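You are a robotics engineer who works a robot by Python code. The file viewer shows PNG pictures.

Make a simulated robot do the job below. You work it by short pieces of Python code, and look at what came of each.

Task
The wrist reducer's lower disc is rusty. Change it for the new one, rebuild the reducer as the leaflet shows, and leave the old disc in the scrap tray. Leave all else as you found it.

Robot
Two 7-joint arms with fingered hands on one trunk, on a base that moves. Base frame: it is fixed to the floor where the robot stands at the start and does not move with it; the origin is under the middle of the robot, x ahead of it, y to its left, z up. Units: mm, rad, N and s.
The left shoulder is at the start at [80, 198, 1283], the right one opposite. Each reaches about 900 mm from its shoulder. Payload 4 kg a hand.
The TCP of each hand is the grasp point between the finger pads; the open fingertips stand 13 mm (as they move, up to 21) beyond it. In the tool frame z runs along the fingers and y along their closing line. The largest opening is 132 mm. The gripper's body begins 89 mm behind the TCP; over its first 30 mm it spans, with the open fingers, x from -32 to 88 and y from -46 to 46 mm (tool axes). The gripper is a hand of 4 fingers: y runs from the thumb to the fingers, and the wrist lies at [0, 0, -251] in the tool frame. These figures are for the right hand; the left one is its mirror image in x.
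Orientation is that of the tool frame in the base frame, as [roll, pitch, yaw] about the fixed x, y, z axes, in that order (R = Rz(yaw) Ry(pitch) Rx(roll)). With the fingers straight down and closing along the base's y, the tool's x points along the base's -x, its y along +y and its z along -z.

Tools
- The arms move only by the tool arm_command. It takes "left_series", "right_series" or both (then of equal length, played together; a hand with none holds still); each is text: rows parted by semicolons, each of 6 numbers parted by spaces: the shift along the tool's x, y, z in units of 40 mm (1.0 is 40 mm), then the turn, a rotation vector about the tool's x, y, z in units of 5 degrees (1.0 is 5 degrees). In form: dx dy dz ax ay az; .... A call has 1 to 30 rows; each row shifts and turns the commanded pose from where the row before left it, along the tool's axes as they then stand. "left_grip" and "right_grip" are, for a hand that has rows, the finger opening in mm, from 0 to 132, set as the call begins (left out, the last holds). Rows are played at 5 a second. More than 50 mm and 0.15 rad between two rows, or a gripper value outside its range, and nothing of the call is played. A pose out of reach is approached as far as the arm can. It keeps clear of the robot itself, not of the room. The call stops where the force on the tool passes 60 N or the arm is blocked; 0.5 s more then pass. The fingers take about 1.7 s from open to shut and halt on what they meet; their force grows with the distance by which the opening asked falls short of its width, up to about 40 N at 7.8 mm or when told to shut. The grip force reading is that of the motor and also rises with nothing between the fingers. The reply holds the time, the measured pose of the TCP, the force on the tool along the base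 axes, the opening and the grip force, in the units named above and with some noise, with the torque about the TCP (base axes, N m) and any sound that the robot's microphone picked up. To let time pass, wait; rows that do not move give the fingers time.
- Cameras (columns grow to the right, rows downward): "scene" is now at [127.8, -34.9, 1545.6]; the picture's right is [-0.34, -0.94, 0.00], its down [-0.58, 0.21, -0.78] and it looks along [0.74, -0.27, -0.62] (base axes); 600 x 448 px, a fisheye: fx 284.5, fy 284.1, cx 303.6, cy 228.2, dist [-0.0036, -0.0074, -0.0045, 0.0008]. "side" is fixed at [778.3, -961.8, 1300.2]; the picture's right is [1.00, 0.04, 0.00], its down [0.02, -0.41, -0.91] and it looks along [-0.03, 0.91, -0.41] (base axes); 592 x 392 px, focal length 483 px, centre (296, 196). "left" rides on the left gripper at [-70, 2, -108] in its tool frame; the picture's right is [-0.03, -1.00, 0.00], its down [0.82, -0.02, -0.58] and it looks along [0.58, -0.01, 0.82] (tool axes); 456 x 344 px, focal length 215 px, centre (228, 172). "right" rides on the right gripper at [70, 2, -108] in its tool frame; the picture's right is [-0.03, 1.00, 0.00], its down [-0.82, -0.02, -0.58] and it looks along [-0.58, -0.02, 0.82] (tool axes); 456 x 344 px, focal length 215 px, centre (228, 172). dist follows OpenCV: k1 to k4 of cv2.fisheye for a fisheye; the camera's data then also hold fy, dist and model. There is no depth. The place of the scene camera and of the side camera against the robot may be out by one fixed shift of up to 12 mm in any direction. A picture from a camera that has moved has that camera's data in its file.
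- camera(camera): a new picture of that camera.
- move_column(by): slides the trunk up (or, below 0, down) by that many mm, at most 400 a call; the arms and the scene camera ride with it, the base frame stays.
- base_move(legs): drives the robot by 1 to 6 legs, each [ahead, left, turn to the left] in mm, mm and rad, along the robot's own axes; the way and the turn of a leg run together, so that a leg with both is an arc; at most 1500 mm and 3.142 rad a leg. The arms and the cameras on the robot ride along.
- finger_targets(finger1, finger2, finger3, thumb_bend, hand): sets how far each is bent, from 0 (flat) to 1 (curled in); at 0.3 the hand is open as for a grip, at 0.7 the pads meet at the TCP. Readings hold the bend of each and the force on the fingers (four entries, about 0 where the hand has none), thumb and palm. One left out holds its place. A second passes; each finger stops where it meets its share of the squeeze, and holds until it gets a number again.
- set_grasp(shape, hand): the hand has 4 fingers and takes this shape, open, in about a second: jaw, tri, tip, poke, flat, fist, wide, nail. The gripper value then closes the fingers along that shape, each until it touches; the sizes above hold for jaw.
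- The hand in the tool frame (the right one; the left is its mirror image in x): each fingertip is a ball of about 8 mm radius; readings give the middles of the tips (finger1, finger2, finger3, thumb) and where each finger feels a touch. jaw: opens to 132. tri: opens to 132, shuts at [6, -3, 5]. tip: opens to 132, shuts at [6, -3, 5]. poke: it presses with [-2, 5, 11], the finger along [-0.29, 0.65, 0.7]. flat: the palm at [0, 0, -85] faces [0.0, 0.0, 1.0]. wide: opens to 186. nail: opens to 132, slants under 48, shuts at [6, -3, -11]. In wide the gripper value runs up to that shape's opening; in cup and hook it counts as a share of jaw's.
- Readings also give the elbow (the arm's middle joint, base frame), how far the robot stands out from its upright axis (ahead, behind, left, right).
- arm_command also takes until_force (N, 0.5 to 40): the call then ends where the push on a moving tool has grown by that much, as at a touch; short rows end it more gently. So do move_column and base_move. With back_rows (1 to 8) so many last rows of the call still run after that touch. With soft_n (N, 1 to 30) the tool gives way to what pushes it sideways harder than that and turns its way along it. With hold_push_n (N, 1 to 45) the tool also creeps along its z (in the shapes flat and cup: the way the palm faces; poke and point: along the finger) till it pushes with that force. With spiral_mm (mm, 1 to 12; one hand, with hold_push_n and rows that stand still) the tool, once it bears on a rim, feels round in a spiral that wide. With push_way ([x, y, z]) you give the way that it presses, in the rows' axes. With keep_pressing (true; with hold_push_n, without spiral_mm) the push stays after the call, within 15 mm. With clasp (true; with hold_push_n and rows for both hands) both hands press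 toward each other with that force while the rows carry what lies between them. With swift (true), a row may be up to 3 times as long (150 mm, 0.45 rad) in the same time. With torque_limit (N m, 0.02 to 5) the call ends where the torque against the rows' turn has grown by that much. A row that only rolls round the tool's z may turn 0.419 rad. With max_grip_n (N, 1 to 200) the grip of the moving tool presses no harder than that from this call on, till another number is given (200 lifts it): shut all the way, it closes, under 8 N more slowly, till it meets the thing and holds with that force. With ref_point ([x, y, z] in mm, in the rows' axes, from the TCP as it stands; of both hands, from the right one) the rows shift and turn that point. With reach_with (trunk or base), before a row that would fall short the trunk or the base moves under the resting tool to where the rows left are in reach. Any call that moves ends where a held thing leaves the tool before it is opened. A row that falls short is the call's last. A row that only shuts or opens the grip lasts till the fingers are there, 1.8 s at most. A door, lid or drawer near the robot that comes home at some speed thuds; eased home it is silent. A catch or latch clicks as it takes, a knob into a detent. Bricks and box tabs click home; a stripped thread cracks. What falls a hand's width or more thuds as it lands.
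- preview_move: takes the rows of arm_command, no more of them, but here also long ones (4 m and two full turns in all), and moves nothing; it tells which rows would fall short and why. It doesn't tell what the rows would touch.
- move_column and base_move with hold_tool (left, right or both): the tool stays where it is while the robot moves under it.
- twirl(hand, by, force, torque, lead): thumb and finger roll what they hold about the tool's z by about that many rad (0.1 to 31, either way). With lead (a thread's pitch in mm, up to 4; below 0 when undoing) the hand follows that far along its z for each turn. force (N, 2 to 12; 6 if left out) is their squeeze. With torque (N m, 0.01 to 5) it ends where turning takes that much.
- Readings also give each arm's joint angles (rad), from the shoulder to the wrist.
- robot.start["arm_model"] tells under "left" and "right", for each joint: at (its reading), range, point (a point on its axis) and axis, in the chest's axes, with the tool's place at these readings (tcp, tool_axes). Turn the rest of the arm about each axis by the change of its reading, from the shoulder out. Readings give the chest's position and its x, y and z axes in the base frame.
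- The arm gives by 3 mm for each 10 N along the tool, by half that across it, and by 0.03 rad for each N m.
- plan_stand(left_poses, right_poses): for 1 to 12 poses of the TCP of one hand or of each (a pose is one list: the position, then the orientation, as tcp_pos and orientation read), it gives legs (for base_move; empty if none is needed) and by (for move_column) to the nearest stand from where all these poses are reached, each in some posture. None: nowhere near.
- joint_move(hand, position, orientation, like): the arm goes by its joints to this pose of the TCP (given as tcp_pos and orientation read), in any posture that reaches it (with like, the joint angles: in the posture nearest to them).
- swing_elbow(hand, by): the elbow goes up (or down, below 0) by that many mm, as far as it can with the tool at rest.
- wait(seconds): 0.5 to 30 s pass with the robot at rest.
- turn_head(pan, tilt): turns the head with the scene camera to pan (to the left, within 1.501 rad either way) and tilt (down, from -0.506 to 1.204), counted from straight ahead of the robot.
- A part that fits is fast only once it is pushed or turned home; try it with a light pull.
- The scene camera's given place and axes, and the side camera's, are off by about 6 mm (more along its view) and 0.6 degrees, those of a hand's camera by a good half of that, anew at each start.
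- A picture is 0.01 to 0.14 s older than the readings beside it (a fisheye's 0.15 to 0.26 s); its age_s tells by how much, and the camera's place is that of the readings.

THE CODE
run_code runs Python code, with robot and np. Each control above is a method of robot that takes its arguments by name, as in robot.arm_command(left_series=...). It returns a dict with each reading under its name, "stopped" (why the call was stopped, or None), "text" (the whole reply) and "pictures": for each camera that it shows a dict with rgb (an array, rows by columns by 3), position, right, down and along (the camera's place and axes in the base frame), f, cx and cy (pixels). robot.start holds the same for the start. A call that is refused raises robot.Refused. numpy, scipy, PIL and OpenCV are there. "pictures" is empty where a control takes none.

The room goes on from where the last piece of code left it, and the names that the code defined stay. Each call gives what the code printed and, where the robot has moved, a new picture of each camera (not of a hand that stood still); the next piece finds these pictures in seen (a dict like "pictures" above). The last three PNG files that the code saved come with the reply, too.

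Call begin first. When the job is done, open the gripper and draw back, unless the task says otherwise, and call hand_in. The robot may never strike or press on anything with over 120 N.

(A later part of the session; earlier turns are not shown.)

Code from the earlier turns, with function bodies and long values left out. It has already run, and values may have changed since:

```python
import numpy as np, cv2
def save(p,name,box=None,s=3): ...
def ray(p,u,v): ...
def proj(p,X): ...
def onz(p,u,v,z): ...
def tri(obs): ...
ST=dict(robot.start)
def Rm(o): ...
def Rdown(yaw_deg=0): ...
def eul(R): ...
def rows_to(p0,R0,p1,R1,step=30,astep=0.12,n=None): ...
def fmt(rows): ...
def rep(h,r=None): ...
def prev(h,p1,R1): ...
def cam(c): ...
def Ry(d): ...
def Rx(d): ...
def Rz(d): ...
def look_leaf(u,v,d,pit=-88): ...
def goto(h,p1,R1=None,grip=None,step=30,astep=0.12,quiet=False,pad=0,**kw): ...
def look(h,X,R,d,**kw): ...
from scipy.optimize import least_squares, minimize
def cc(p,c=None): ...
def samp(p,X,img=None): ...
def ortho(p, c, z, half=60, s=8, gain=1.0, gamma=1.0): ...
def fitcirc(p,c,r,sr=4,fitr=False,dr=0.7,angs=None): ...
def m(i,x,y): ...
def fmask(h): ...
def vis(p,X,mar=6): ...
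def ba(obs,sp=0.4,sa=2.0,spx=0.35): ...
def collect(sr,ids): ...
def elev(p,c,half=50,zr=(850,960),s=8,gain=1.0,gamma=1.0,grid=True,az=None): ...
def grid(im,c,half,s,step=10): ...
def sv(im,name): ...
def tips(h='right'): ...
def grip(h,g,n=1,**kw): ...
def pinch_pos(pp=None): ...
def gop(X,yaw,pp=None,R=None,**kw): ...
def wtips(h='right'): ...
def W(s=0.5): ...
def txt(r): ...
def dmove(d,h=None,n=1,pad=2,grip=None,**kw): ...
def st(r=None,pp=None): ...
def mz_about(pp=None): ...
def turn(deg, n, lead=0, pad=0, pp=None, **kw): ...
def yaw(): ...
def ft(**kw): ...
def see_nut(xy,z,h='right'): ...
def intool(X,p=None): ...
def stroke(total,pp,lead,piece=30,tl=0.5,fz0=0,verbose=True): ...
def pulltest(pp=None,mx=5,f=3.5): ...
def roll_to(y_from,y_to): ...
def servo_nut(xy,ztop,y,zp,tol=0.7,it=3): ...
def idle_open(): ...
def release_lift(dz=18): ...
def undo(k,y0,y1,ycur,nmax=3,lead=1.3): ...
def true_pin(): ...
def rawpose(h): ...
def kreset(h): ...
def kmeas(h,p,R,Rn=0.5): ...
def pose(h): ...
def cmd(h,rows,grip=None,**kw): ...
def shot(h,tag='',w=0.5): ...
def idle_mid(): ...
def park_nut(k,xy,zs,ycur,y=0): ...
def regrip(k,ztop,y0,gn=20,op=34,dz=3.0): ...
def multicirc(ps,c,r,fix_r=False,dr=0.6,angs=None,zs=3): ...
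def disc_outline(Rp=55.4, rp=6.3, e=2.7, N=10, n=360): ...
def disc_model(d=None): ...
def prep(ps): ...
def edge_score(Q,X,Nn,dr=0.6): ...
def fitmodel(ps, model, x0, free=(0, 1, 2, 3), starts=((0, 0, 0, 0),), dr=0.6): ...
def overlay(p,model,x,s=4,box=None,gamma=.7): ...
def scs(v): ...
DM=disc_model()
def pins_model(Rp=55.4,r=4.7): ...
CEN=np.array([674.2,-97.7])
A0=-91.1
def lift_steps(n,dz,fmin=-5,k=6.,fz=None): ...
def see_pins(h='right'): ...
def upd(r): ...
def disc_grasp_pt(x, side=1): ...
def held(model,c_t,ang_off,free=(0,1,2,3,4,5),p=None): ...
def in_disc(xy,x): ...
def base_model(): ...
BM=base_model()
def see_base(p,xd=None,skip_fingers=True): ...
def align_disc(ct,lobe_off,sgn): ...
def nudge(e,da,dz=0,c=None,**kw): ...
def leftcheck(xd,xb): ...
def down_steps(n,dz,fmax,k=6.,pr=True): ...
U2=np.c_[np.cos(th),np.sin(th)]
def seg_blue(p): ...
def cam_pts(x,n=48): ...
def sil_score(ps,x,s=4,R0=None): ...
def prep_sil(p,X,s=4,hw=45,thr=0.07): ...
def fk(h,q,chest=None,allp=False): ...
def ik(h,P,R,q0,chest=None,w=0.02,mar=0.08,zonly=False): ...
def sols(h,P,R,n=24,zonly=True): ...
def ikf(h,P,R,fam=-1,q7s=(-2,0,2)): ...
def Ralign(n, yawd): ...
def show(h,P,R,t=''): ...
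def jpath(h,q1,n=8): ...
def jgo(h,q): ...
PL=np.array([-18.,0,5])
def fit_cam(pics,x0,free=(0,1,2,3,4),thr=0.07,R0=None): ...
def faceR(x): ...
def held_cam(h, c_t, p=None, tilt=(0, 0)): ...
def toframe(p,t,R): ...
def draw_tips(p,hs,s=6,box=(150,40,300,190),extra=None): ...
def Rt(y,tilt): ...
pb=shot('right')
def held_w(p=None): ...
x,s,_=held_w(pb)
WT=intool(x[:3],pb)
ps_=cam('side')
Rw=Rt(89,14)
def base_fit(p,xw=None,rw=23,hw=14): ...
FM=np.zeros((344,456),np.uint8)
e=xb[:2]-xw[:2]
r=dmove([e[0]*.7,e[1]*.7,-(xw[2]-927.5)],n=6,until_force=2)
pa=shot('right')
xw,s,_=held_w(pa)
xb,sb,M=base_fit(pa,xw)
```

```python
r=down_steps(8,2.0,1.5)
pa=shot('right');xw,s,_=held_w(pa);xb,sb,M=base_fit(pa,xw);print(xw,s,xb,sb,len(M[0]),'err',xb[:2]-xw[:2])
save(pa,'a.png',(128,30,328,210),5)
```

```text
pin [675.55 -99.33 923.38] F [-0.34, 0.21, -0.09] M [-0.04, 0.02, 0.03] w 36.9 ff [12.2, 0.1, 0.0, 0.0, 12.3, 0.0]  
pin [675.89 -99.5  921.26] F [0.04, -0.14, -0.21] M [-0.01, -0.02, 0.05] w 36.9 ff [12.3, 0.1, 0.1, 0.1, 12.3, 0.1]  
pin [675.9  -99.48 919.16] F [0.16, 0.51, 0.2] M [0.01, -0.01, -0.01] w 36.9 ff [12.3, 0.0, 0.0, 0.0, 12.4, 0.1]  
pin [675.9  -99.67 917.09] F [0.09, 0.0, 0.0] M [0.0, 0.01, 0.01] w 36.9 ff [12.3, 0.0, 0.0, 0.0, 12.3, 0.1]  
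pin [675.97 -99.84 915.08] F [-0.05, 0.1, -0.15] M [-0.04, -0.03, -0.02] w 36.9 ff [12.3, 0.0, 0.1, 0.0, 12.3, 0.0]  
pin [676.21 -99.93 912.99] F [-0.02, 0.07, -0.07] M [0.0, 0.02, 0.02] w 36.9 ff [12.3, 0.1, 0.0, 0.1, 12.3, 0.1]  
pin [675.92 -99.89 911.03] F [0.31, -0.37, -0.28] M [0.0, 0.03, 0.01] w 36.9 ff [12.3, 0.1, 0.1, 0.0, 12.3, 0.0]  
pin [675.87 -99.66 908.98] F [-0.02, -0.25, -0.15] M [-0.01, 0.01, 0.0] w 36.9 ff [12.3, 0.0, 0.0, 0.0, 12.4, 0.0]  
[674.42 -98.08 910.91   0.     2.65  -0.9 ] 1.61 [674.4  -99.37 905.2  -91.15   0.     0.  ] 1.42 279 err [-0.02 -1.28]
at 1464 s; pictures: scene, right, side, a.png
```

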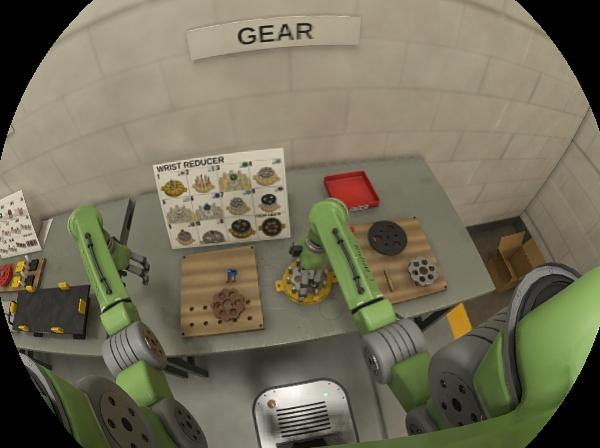

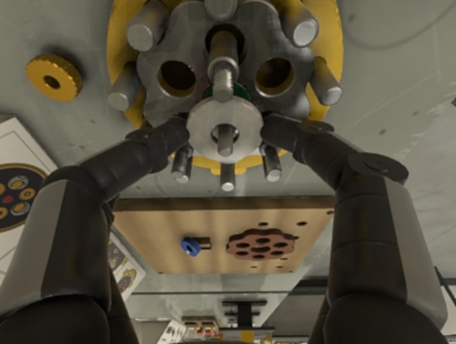

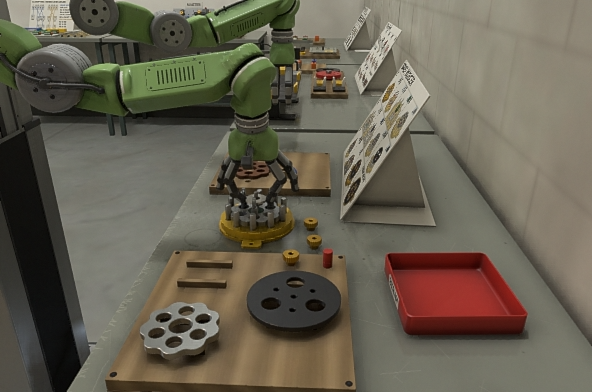

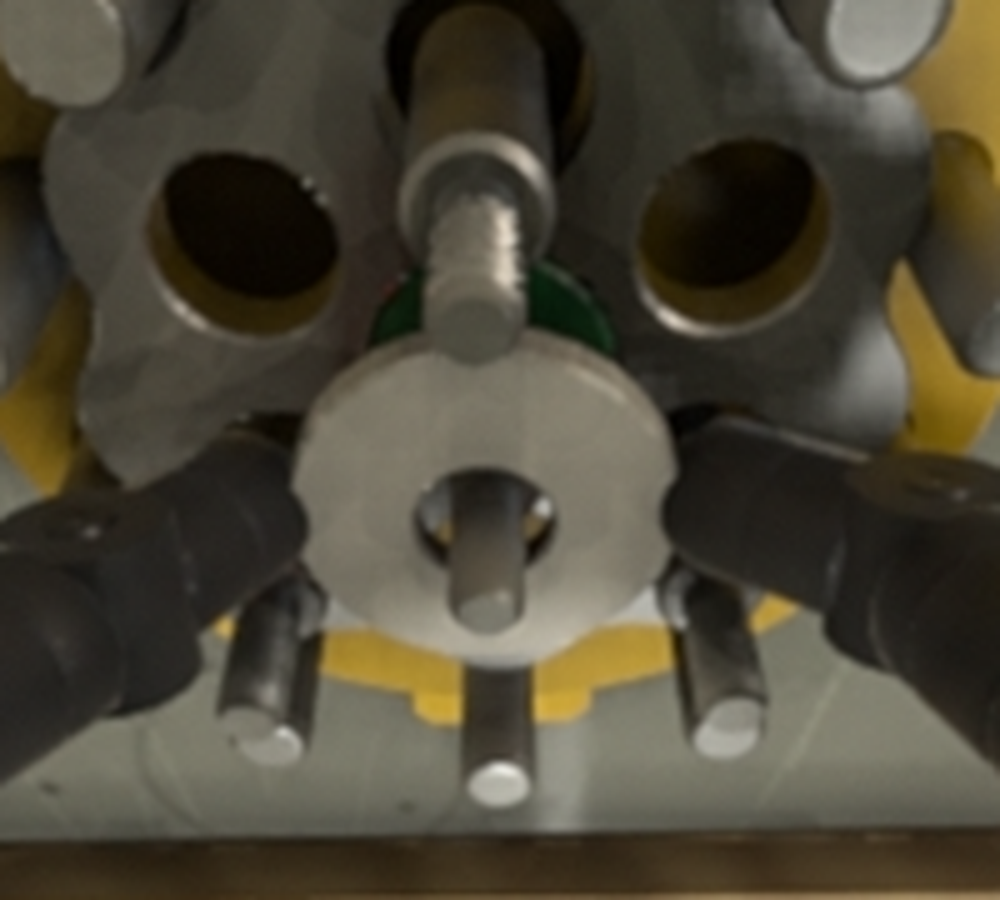

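```python
r=dmove([0,-0.7,-1]);st(r)
r=down_steps(16,1.0,1.5,k=4.)
print([l for l in r['text'].split('\n') if 'touch' in l])
pa=shot('right');xw,s,_=held_w(pa);xb,sb,M=base_fit(pa,xw);print(xw,s,xb,sb,len(M[0]),'err',xb[:2]-xw[:2])
save(pa,'a.png',(128,30,328,210),5)
```

```text
pin [ 675.71 -100.44  908.07] F [-0.27, -0.16, 0.32] M [0.0, 0.01, 0.01] w 36.9 ff [12.3, 0.1, 0.1, 0.1, 12.4, 0.0]  
pin [ 675.66 -100.39  907.19] F [0.2, -0.57, -0.02] M [0.01, 0.0, 0.0] w 36.9 ff [12.3, 0.1, 0.0, 0.0, 12.2, 0.0]  
pin [ 675.62 -100.33  906.21] F [0.08, 0.31, -0.16] M [-0.02, 0.0, -0.01] w 36.9 ff [12.4, 0.1, 0.1, 0.0, 12.3, 0.0]  
pin [ 675.59 -100.22  905.26] F [0.18, -0.28, -0.13] M [0.0, 0.02, 0.02] w 36.9 ff [12.3, 0.1, 0.0, 0.0, 12.1, 0.0]  
pin [ 675.58 -100.1   904.1 ] F [-0.08, 0.33, 0.41] M [0.01, -0.02, -0.03] w 36.9 ff [12.3, 0.0, 0.0, 0.1, 12.4, 0.0]  
pin [675.49 -99.99 903.27] F [-0.03, 0.66, 1.2] M [-0.01, 0.03, 0.01] w 36.9 ff [12.4, 0.1, 0.0, 0.1, 12.5, 0.0]  
pin [675.63 -99.81 902.17] F [0.38, 1.39, 0.55] M [-0.01, 0.01, -0.05] w 37.0 ff [12.5, 0.0, 0.1, 0.0, 12.2, 0.0]  
pin [675.45 -99.39 901.23] F [0.39, 1.12, 0.41] M [0.01, 0.01, -0.02] w 37.0 ff [12.1, 0.1, 0.0, 0.0, 12.5, 0.0]  
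pin [675.43 -99.12 900.2 ] F [0.73, 0.87, 0.25] M [0.02, -0.02, -0.01] w 37.0 ff [12.2, 0.0, 0.0, 0.1, 12.5, 0.0]  
pin [675.41 -98.84 899.14] F [0.93, 0.24, 0.44] M [-0.01, 0.02, 0.01] w 37.0 ff [12.4, 0.0, 0.1, 0.1, 12.4, 0.0]  
pin [675.61 -99.01 898.05] F [-0.76, 1.07, 0.1] M [-0.02, -0.03, -0.01] w 37.0 ff [12.5, 0.0, 0.1, 0.0, 12.1, 0.0]  
pin [675.53 -98.82 897.05] F [-0.17, 0.4, -0.01] M [0.0, 0.0, -0.02] w 37.0 ff [12.3, 0.1, 0.0, 0.1, 12.4, 0.0]  
pin [675.59 -99.   896.1 ] F [-0.2, 0.96, 0.23] M [-0.01, 0.01, -0.02] w 37.0 ff [12.6, 0.0, 0.0, 0.1, 12.5, 0.0]  
pin [675.59 -98.76 895.1 ] F [-0.7, 0.48, 2.48] M [-0.06, 0.03, -0.05] w 37.0 ff [14.3, 0.1, 0.0, 0.0, 13.9, 0.0]  
['right_touch: [[19.0, 21.8, 6.0], -, -, [20.1, -20.9, 6.6]]']
[674.38 -97.46 897.47   0.     1.15  -1.88] 1.57 [674.14 -98.69 905.2  -91.01   0.     0.  ] 1.27 276 err [-0.24 -1.23]
at 1474 s; pictures: scene, right, side, a.png
```

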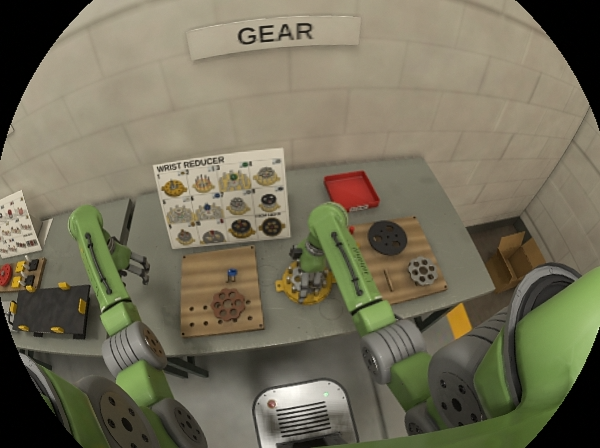

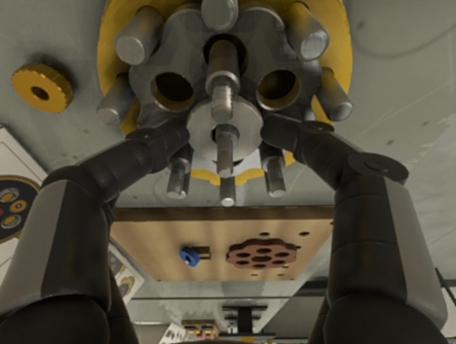

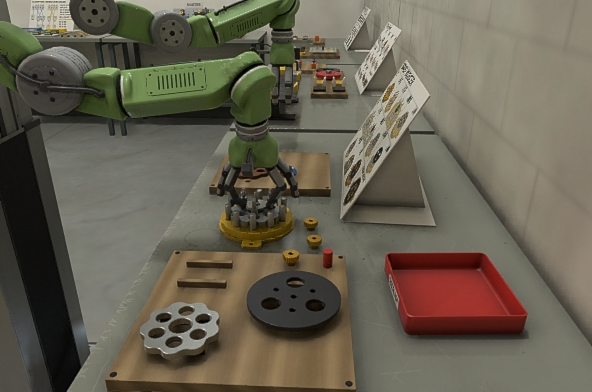

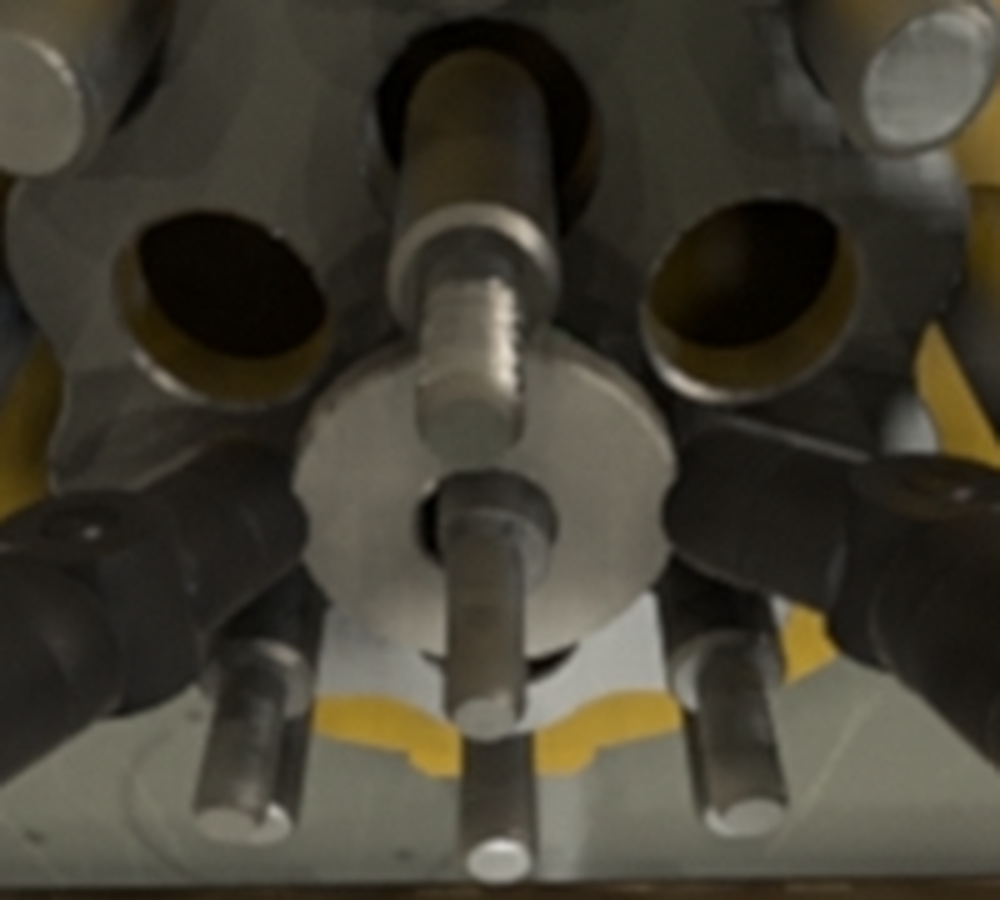

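```python
r=dmove([0,0,0.9]);st(r)
r=ft(finger1=0.558,thumb_bend=0.552);r=W();st(r);print(tips(),[l for l in r['text'].split('\n') if 'touch' in l])
pa=shot('right');save(pa,'a.png',(128,30,328,210),5)
```

```text
pin [675.95 -99.67 896.45] F [-1.13, 0.85, 0.28] M [0.02, -0.03, -0.01] w 37.0 ff [12.6, 0.0, 0.1, 0.1, 12.4, 0.0]  
pin [675.95 -99.67 896.45] F [0.47, -0.11, 0.99] M [-0.04, 0.05, 0.0] w 48.7 ff [1.9, 0.0, 0.0, 0.1, 0.1, 0.0]  
[[ 18.6  33.1   4.6]
 [-17.9  84.1   0.3]
 [-18.3 -84.5   0.2]
 [ 18.6 -30.1   3.9]] ['right_touch: [[23.2, 33.4, 14.8], -, -, -]']
at 1478 s; pictures: scene, right, side, a.png
```

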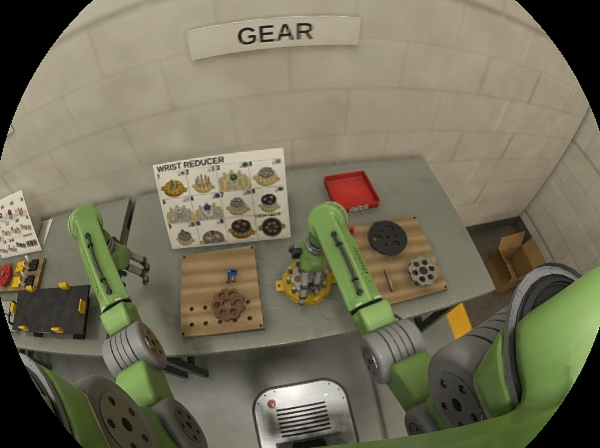

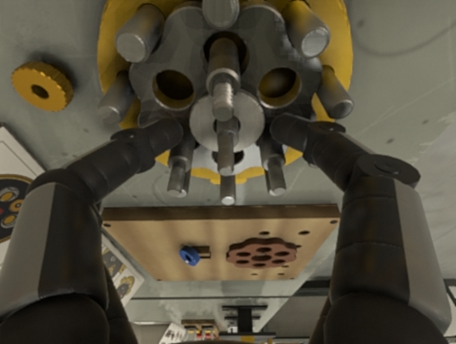

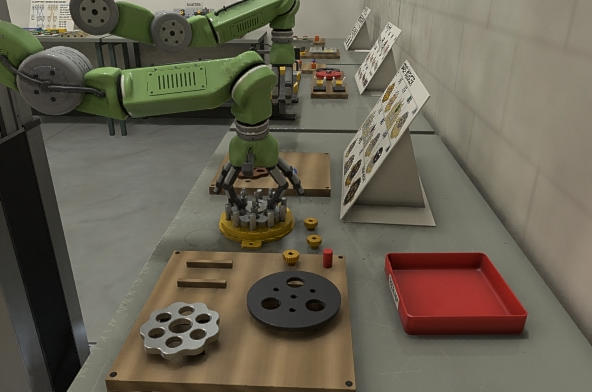

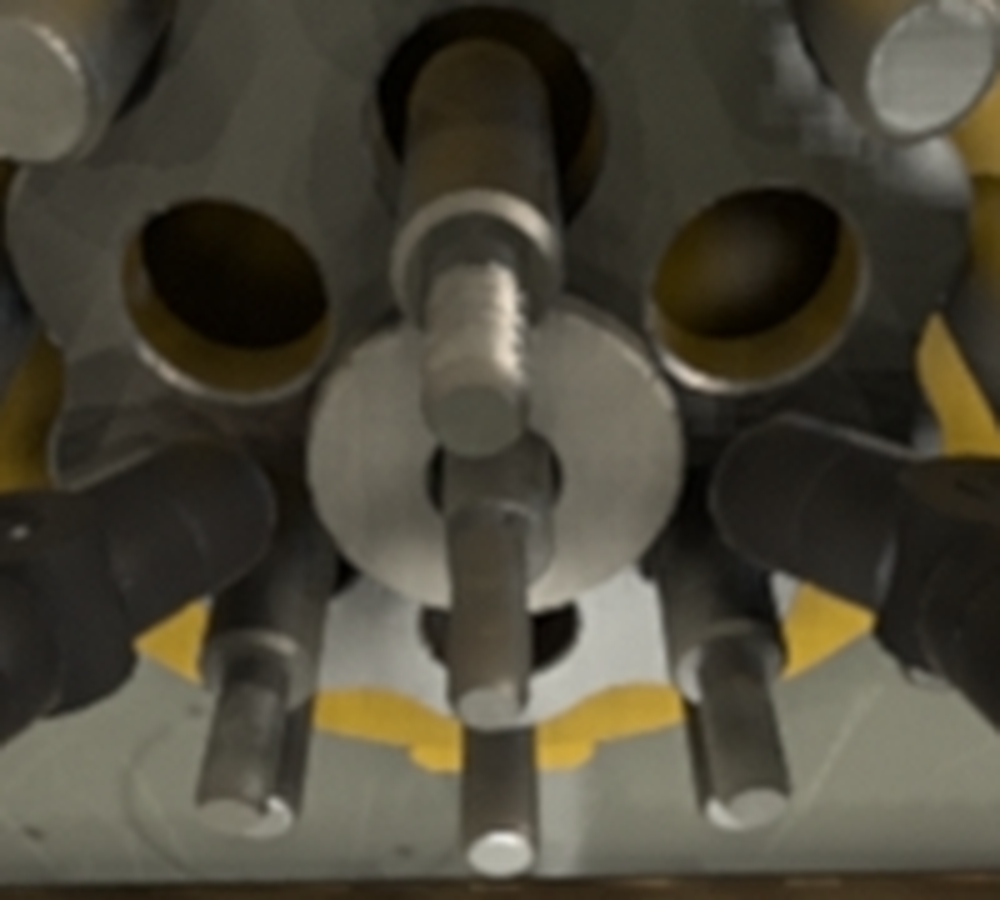

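```python
r=dmove([0,0,8],n=4,pad=1,until_force=4);st(r)
r=dmove([0,0,38],n=8,pad=1,until_force=4);st(r)
pv=[shot('right')]
r=gop([674,-98,945],29,grip=70,quiet=True,pad=2);pv.append(shot('right'))
r=gop([700,-98,945],0,quiet=True,pad=2);pv.append(shot('right'))
print('washer',multicirc(pv,[*CEN,890.5],21.2))
print('disc',fitmodel(pv,DM,[674,-100.6,886,89]))
sv(ortho(pv[-1],CEN,890,half=70,s=6,gamma=.8),'a.png')
pc_=[]
r=gop([740,60,945],0,quiet=True)
for P_,y in (([780,133,920],0),([740,133,920],0),([737,110,920],75),([737,150,920],-60)):
    gop(P_,y,quiet=True,pad=1);pc_.append(shot('right'))
xk=fit_cam(pc_,[738,135,883,0,38]);print(xk)
xk=xk[0];nk=faceR(xk)[:,2];print(nk,np.degrees(np.arccos(nk[2])),np.degrees(np.arctan2(nk[1],nk[0])))
ims=[]
for p_ in pc_:
    uv=proj(cc(p_),cam_pts(xk));s=6;u,v=uv.mean(0).astype(int);v=max(v,35)
    im=cv2.resize(((p_['rgb'][v-35:v+35,u-35:u+35]/255.)**.7*255).astype(np.uint8),None,fx=s,fy=s,interpolation=cv2.INTER_CUBIC)
    for a,b in (uv-[u-35,v-35])*s: cv2.circle(im,(int(a),int(b)),1,(255,0,0),-1)
    ims.append(im)
sv(np.hstack(ims),'b.png')
```

```text
pin [675.82 -98.77 904.22] F [0.0, -0.1, 0.5] M [-0.01, -0.03, 0.04] w 47.3 ff [0.0, 0.0, 0.0, 0.1, 0.1, 0.0]  
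pin [675.93 -98.44 942.16] F [-1.4, -0.1, -0.5] M [0.01, 0.0, 0.02] w 47.3 ff [0.0, 0.0, 0.0, 0.0, 0.0, 0.0]  
washer (array([673.63, -97.44, 890.58,  21.36]), np.float64(1.87))
disc (array([ 673.46, -100.7 ,  887.01,   88.88,    0.  ,    0.  ]), np.float64(1.47))
!! SHORT [-1.7 -6.7  1.3] 0.47362098828534804 
(array([734.18, 123.01, 883.19,  15.94,  37.09]), np.float64(115.8))
[ 0.6  -0.22  0.77] 39.916133288032555 -19.956918312429128
at 1501 s; pictures: scene, right, side, a.png, b.png
```

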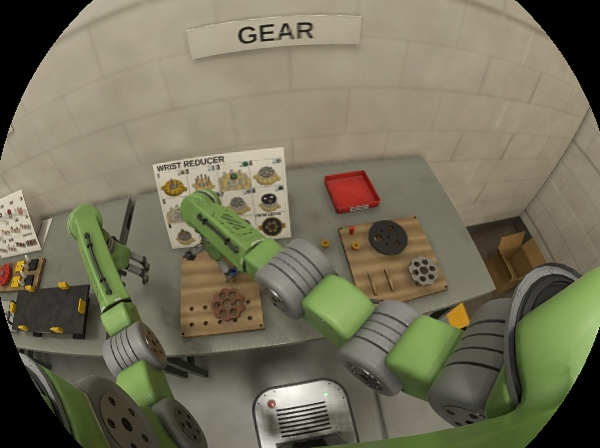

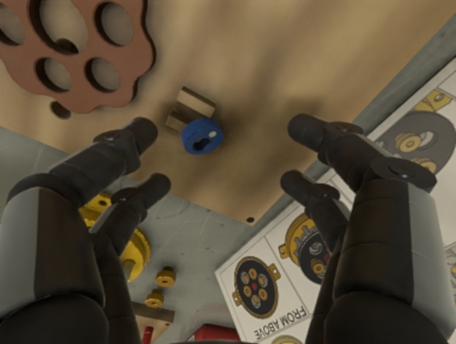

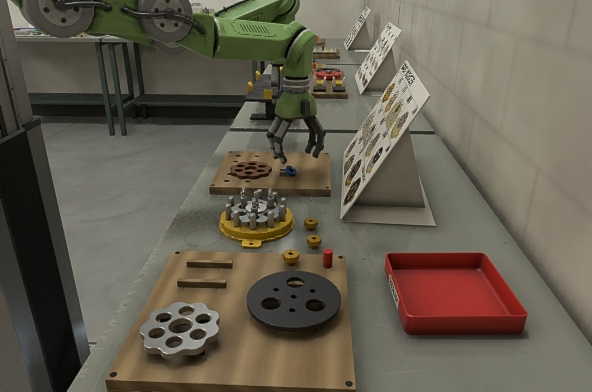

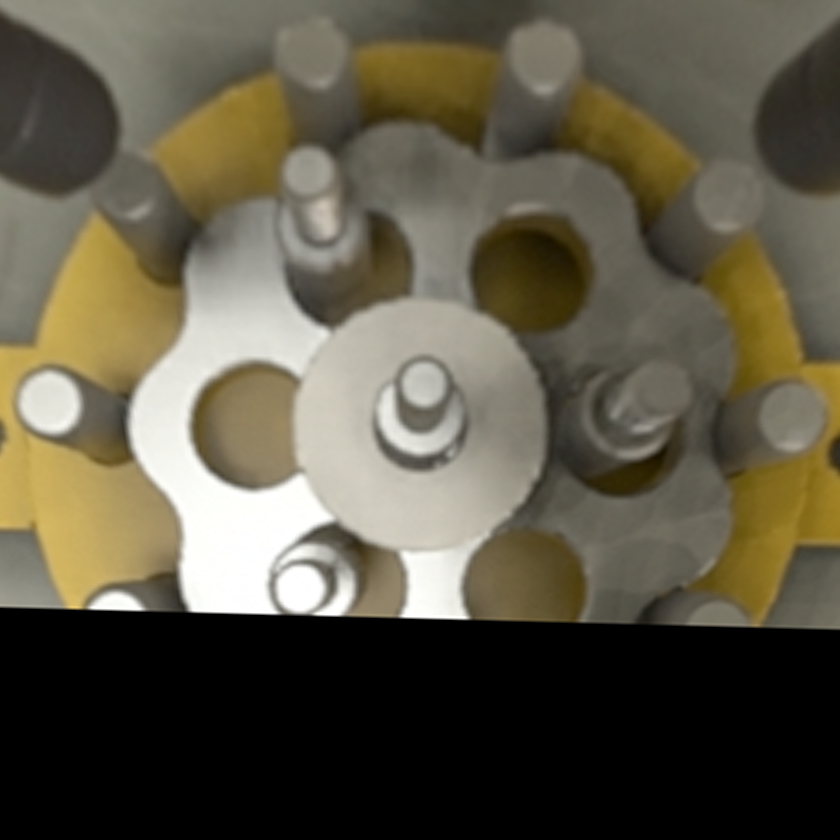

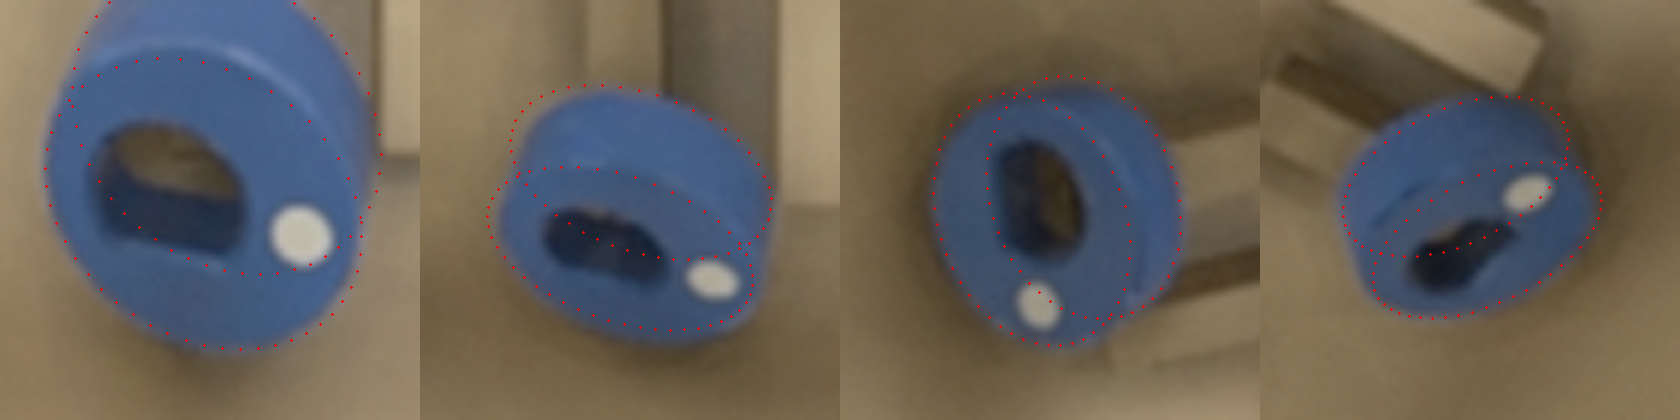

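```python
r=goto('right',[720,60,980],Rdown(-20),quiet=True)
r=goto('right',[660,-260,1000],Rdown(0),quiet=True)
H='left';PP=PL.copy()
W();kreset('left')
r=gop([720,200,960],180,quiet=True,grip=70);assert not r['stopped']
pk=[]
for P_,y in (([775,123,920],180),([735,150,920],250),([735,105,920],110),([734,123,912],160)):
    gop(P_,y,quiet=True,pad=1);pk.append(shot('left'))
def cam_fit2(pics,x0,free=(0,1,2,3,4)):
    # edge fit: whole top-face circle plus the visible part of the bottom circle
    Q=prep(pics);x0=np.array(x0,float);free=list(free);U3=np.c_[U2,np.zeros(len(U2))]
    R0=faceR(x0);vis=[]
    for q in Q:
        o=q[0]['position'];vis.append(((U3@R0.T)@((o-x0[:3])/np.linalg.norm(o-x0[:3])))>0.15)
    def full(v): x=x0.copy();x[free]=v;return x
    def sc(v):
        x=full(v);R=faceR(x);tot=0
        for q,vi in zip(Q,vis):
            P3=np.vstack([U3*14.7+[0,0,4.7],U3[vi]*14.7-[0,0,4.7]]);N3=np.vstack([U3,U3[vi]])
            tot+=edge_score([q],x[:3]+P3@R.T,N3@R.T,0.6)
        return -tot/len(Q)
    v0=x0[free]
    for it in range(2):
        res=minimize(sc,v0,method='Nelder-Mead',options=dict(initial_simplex=np.vstack([v0,v0+np.diag(np.array([.8,.8,.8,3,3])[free])]),xatol=.03,fatol=1e-4));v0=res.x
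    return full(res.x),round(-res.fun,2)
xk2=fit_cam(pk,xk);print(xk2);xk3=cam_fit2(pk,xk2[0]);print(xk3)
xk=xk3[0];nk=faceR(xk)[:,2];print(nk,np.degrees(np.arccos(nk[2])),np.degrees(np.arctan2(nk[1],nk[0])))
def cam_ov(pics,xk,s=6):
    ims=[]
    for p_ in pics:
        uv=proj(cc(p_),cam_pts(xk));u,v=uv.mean(0).astype(int);v=max(v,35)
        im=cv2.resize(((p_['rgb'][v-35:v+35,u-35:u+35]/255.)**.7*255).astype(np.uint8),None,fx=s,fy=s,interpolation=cv2.INTER_CUBIC)
        for a,b in (uv-[u-35,v-35])*s: cv2.circle(im,(int(a),int(b)),1,(255,0,0),-1)
        ims.append(im)
    return np.hstack(ims)
sv(cam_ov(pk,xk),'b.png')
```

```text
(array([734.55, 124.47, 882.68,  14.89,  34.92]), np.float64(144.5))
(array([734.2 , 124.34, 884.67,  15.43,  31.4 ]), np.float64(1.26))
[ 0.52 -0.23  0.82] 34.63667507741348 -23.555911600518705
at 1521 s; pictures: scene, right, left, side, b.png
```

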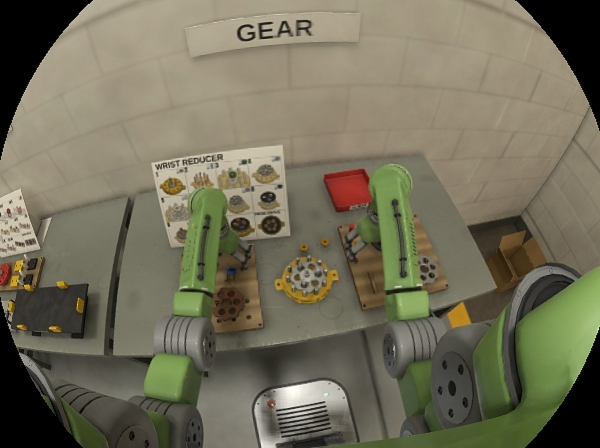

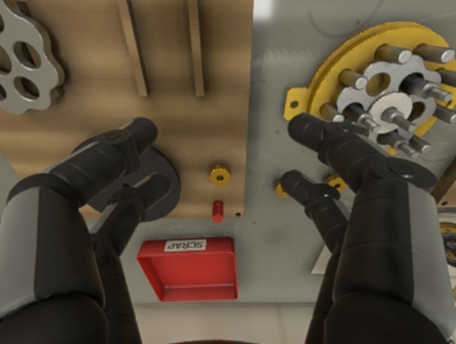

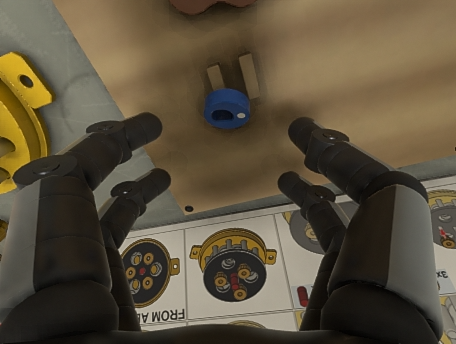

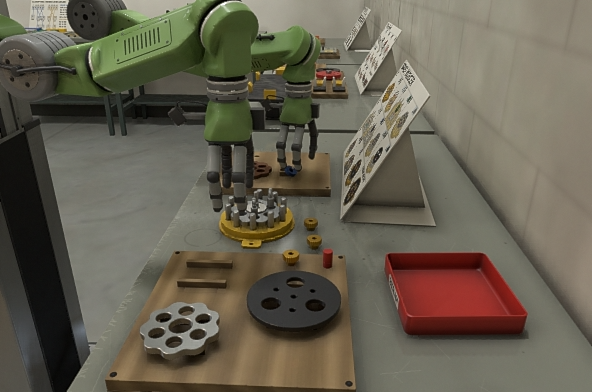

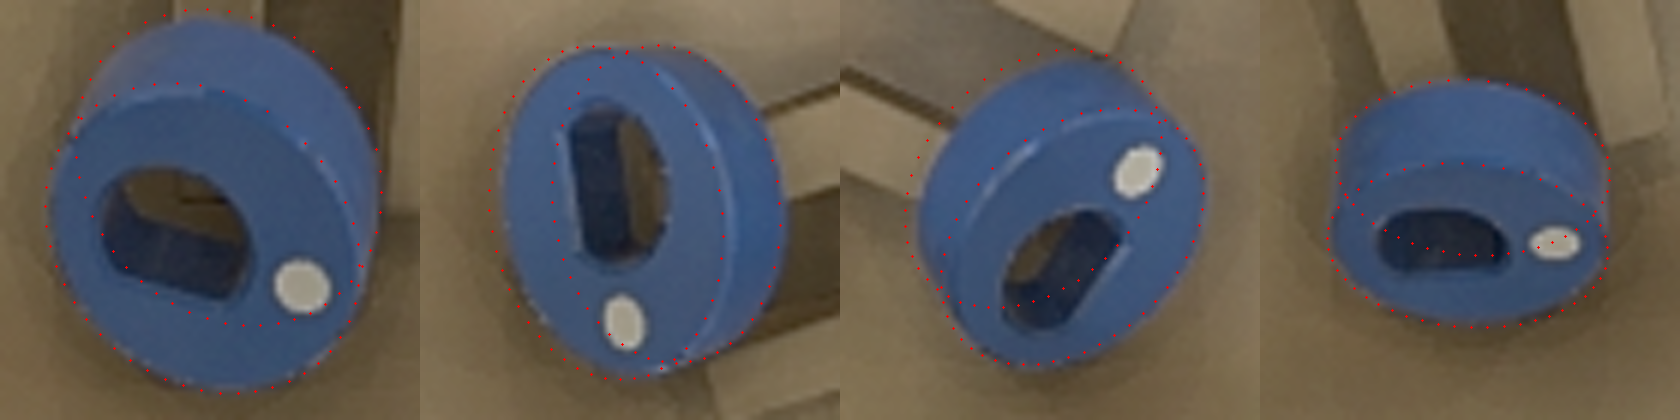

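```python
XK=np.array([734.3,124.2,883.5]);yk=159
r=gop(XK+[0,0,24],yk,grip=44,quiet=True,pad=5)
r=gop(XK+[0,0,0],yk,quiet=True,pad=2,step=2.5,until_force=2.5);st(r)
pa=shot('left');x_=cam_fit2([pa],np.r_[XK,xk[3:]],free=(0,1));print(x_,intool(x_[0][:3],pa))
x2=fit_cam([pa],np.r_[XK,15,35],free=(0,1));print(x2,intool(x2[0][:3],pa))
sv(draw_tips(pa,['left'],box=(150,50,300,190),extra=cam_pts(x_[0])),'a.png')
```

```text
pin [734.11 123.63 883.34] F [0.3, -0.24, -0.36] M [0.02, 0.0, 0.01] w 43.8 ff [0.0, 0.0, 0.0, 0.1, 0.0, 0.0]  
(array([734.33, 124.85, 883.5 ,  15.43,  31.4 ]), np.float64(1.31)) [-18.43  -1.03   5.08]
(array([734.58, 124.81, 883.5 ,  15.  ,  35.  ]), np.float64(78.7)) [-18.18  -1.09   5.08]
at 1526 s; pictures: scene, left, side, a.png
```

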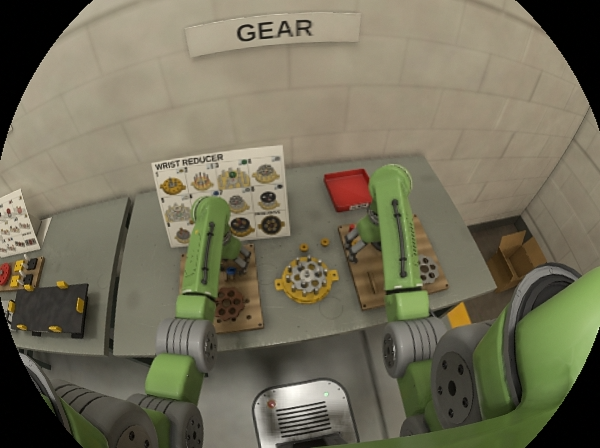

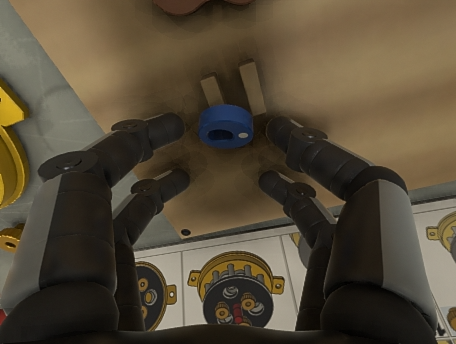

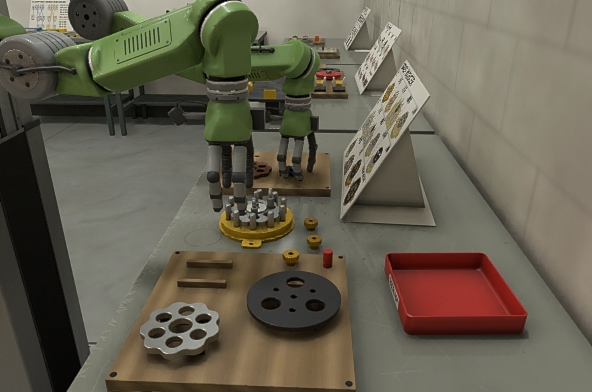

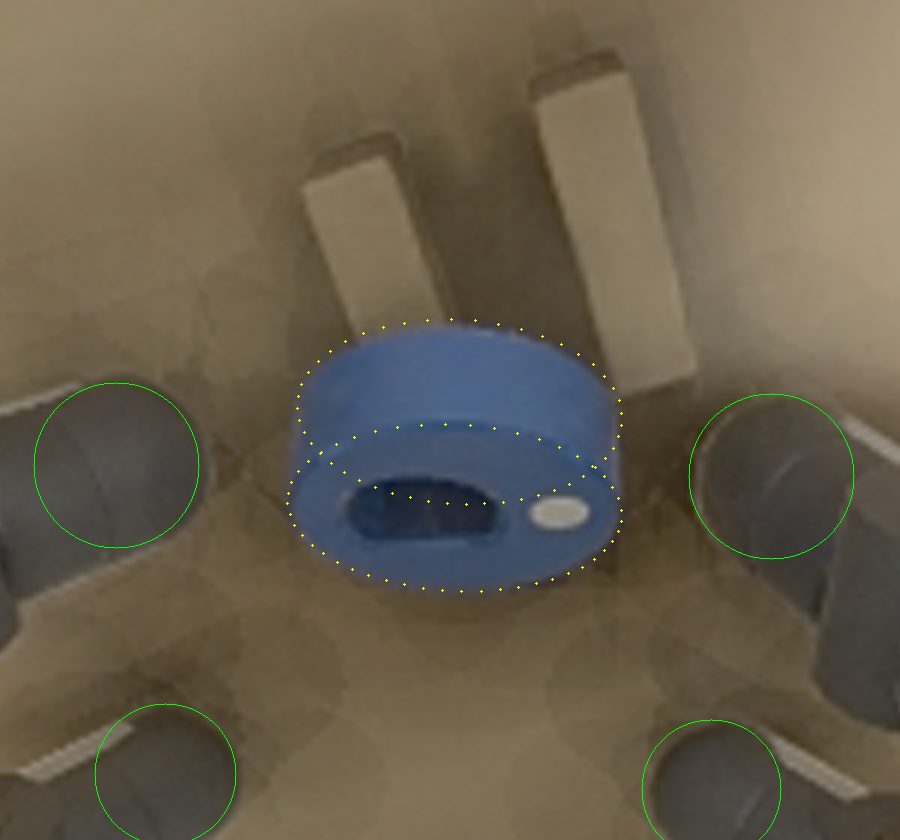

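```python
r=grip(H,0,n=8,max_grip_n=17);st(r);print(tips('left'),[l for l in r['text'].split('\n') if 'touch' in l])
p0=shot('left')
r=dmove(nk*3,n=2);st(r)
r=dmove([0,0,14],n=4);st(r)
pa=shot('left');X=pinch_pos();x_=cam_fit2([pa],np.r_[X,15,34],free=(0,1,3,4));print(x_,intool(x_[0][:3],pa))
nk2=faceR(x_[0])[:,2];print(nk2,np.degrees(np.arccos(nk2[2])),np.degrees(np.arctan2(nk2[1],nk2[0])))
sv(np.hstack([draw_tips(p0,[],s=5,box=(150,50,300,190)),draw_tips(pa,[],s=5,box=(150,50,300,190),extra=cam_pts(x_[0]))]),'a.png')
```

```text
pin [734.35 123.73 883.58] F [-0.28, -0.24, 0.13] M [-0.02, -0.01, 0.04] w 16.4 ff [15.0, 0.1, 0.1, 0.0, 14.7, 0.0]  
[[-17.2  19.2   4.6]
 [ 18.4   5.9   4.1]
 [ 18.6  -3.9   5.6]
 [-19.8 -19.7   5. ]] ['left_touch: [[-17.6, 15.3, 4.9], -, -, [-17.8, -14.5, 4.4]]']
pin [735.8  122.91 885.86] F [-0.01, -0.13, -0.42] M [0.02, -0.02, 0.03] w 16.5 ff [15.3, 0.1, 0.0, 0.0, 15.3, 0.1]  
pin [736.01 123.08 900.04] F [-0.04, -0.39, -0.49] M [-0.02, 0.01, 0.01] w 16.5 ff [15.2, 0.0, 0.0, 0.1, 15.4, 0.1]  
(array([736.6 , 124.  , 900.14,  14.63,  30.26]), np.float64(1.32)) [-17.85  -0.9    5.  ]
[ 0.5  -0.22  0.84] 33.302599705802 -23.407539296925037
at 1532 s; pictures: scene, left, side, a.png
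```

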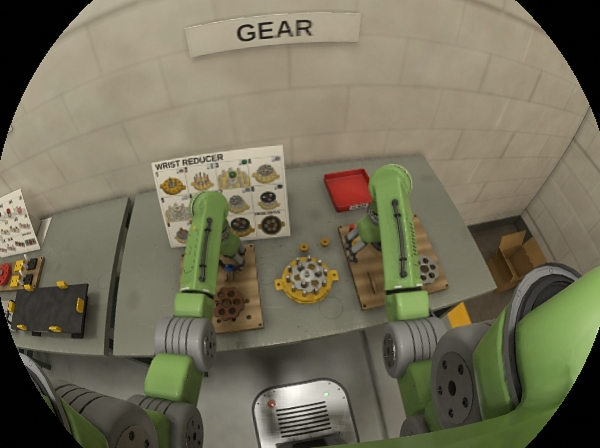

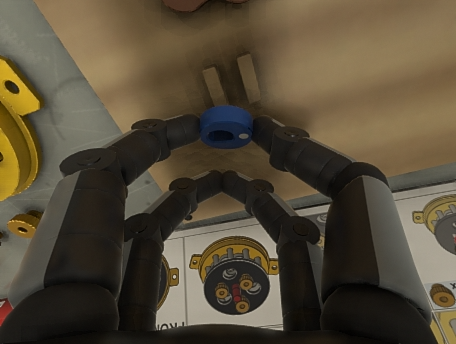

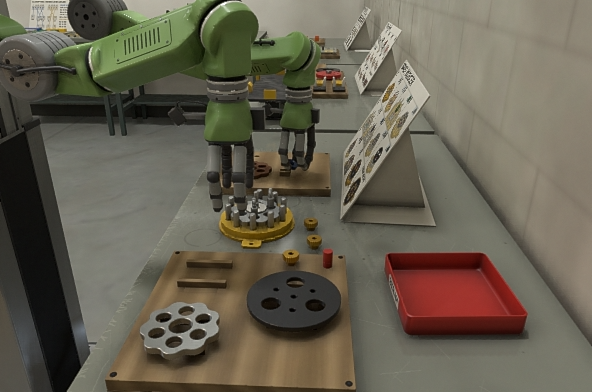

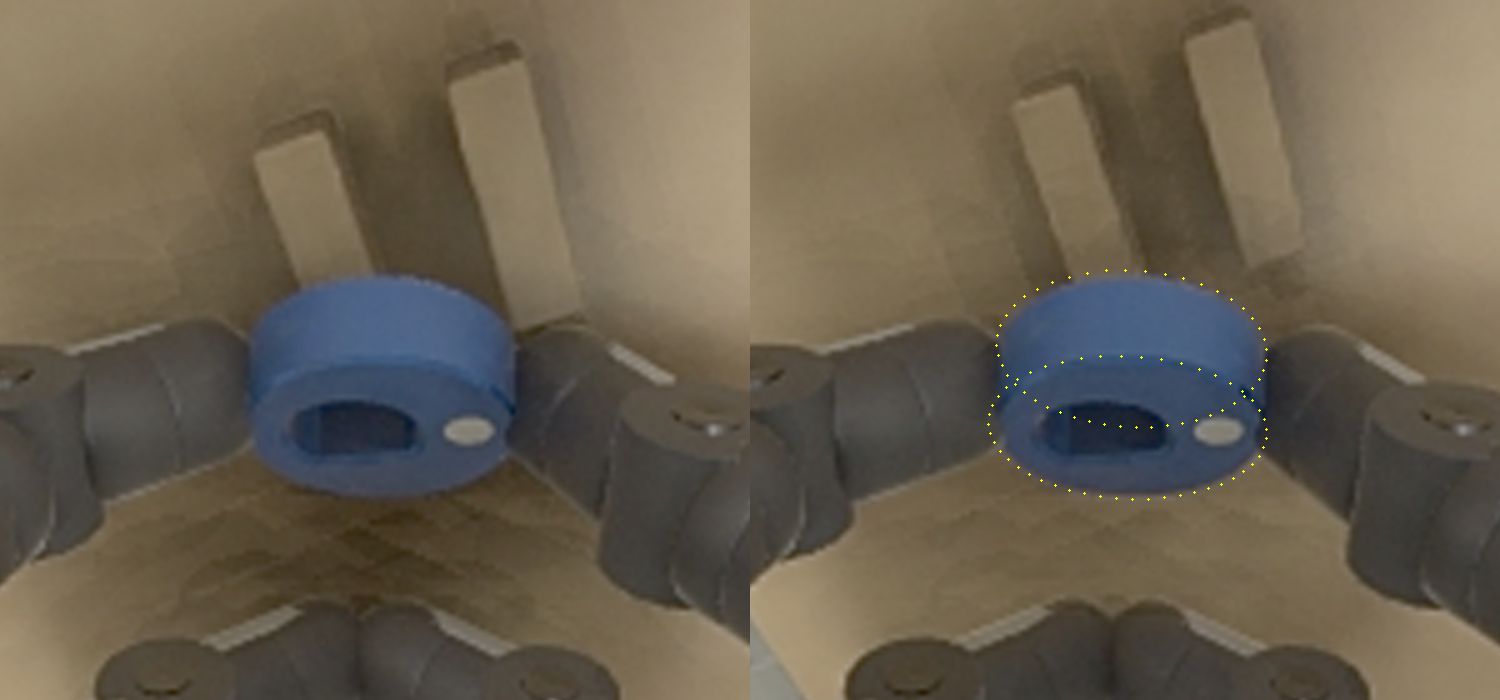

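```python
def Rlean(y,t):
    a=np.radians(y-180);return Ralign([-np.sin(np.radians(t))*np.cos(a),-np.sin(np.radians(t))*np.sin(a),np.cos(np.radians(t))],y)
Rp=Rlean(168,35);print(Rp.round(2));prev('left',np.array([719,133.3,900])-Rp@PP,Rp)
r=gop([730,128,912],0,R=Rlean(168,15),quiet=True,step=8,astep=.06);assert not r['stopped']
r=gop([719,133.3,903],0,R=Rp,quiet=True,step=8,astep=.06,pad=2);st(r);assert not r['stopped'];print(ST['left_joint angles'])
pa=shot('left');X=pinch_pos();x_=cam_fit2([pa],np.r_[X,0,0],free=(0,1,3,4));print(x_,intool(x_[0][:3],pa))
sv(grid(ortho(pa,[719,133.3],883,half=40,s=9,gamma=.7),0,40,9),'a.png')
ps_=cam('side');save(ps_,'b.png',(240,120,340,200),8)
```

```text
[[ 0.8  -0.21  0.56]
 [-0.17 -0.98 -0.12]
 [ 0.57  0.   -0.82]]
every row is in reach
left fingertips at the last pose, as now bent (base frame): [[714.0, 113.0, 900.0], [745.0, 121.0, 921.0], [748.0, 130.0, 921.0], [722.0, 152.0, 899.0]]
pin [719.07 133.26 903.44] F [0.51, 0.2, -0.41] M [0.02, -0.02, 0.01] w 16.5 ff [15.3, 0.0, 0.0, 0.0, 15.2, 0.0]  
[-0.117, -0.524, 0.845, 1.438, 0.44, -1.354, -1.29]
(array([719.9 , 134.25, 903.6 ,  -0.48,  -0.66]), np.float64(1.55)) [-17.55  -1.04   5.32]
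at 1535 s; pictures: scene, left, side, a.png, b.png
```

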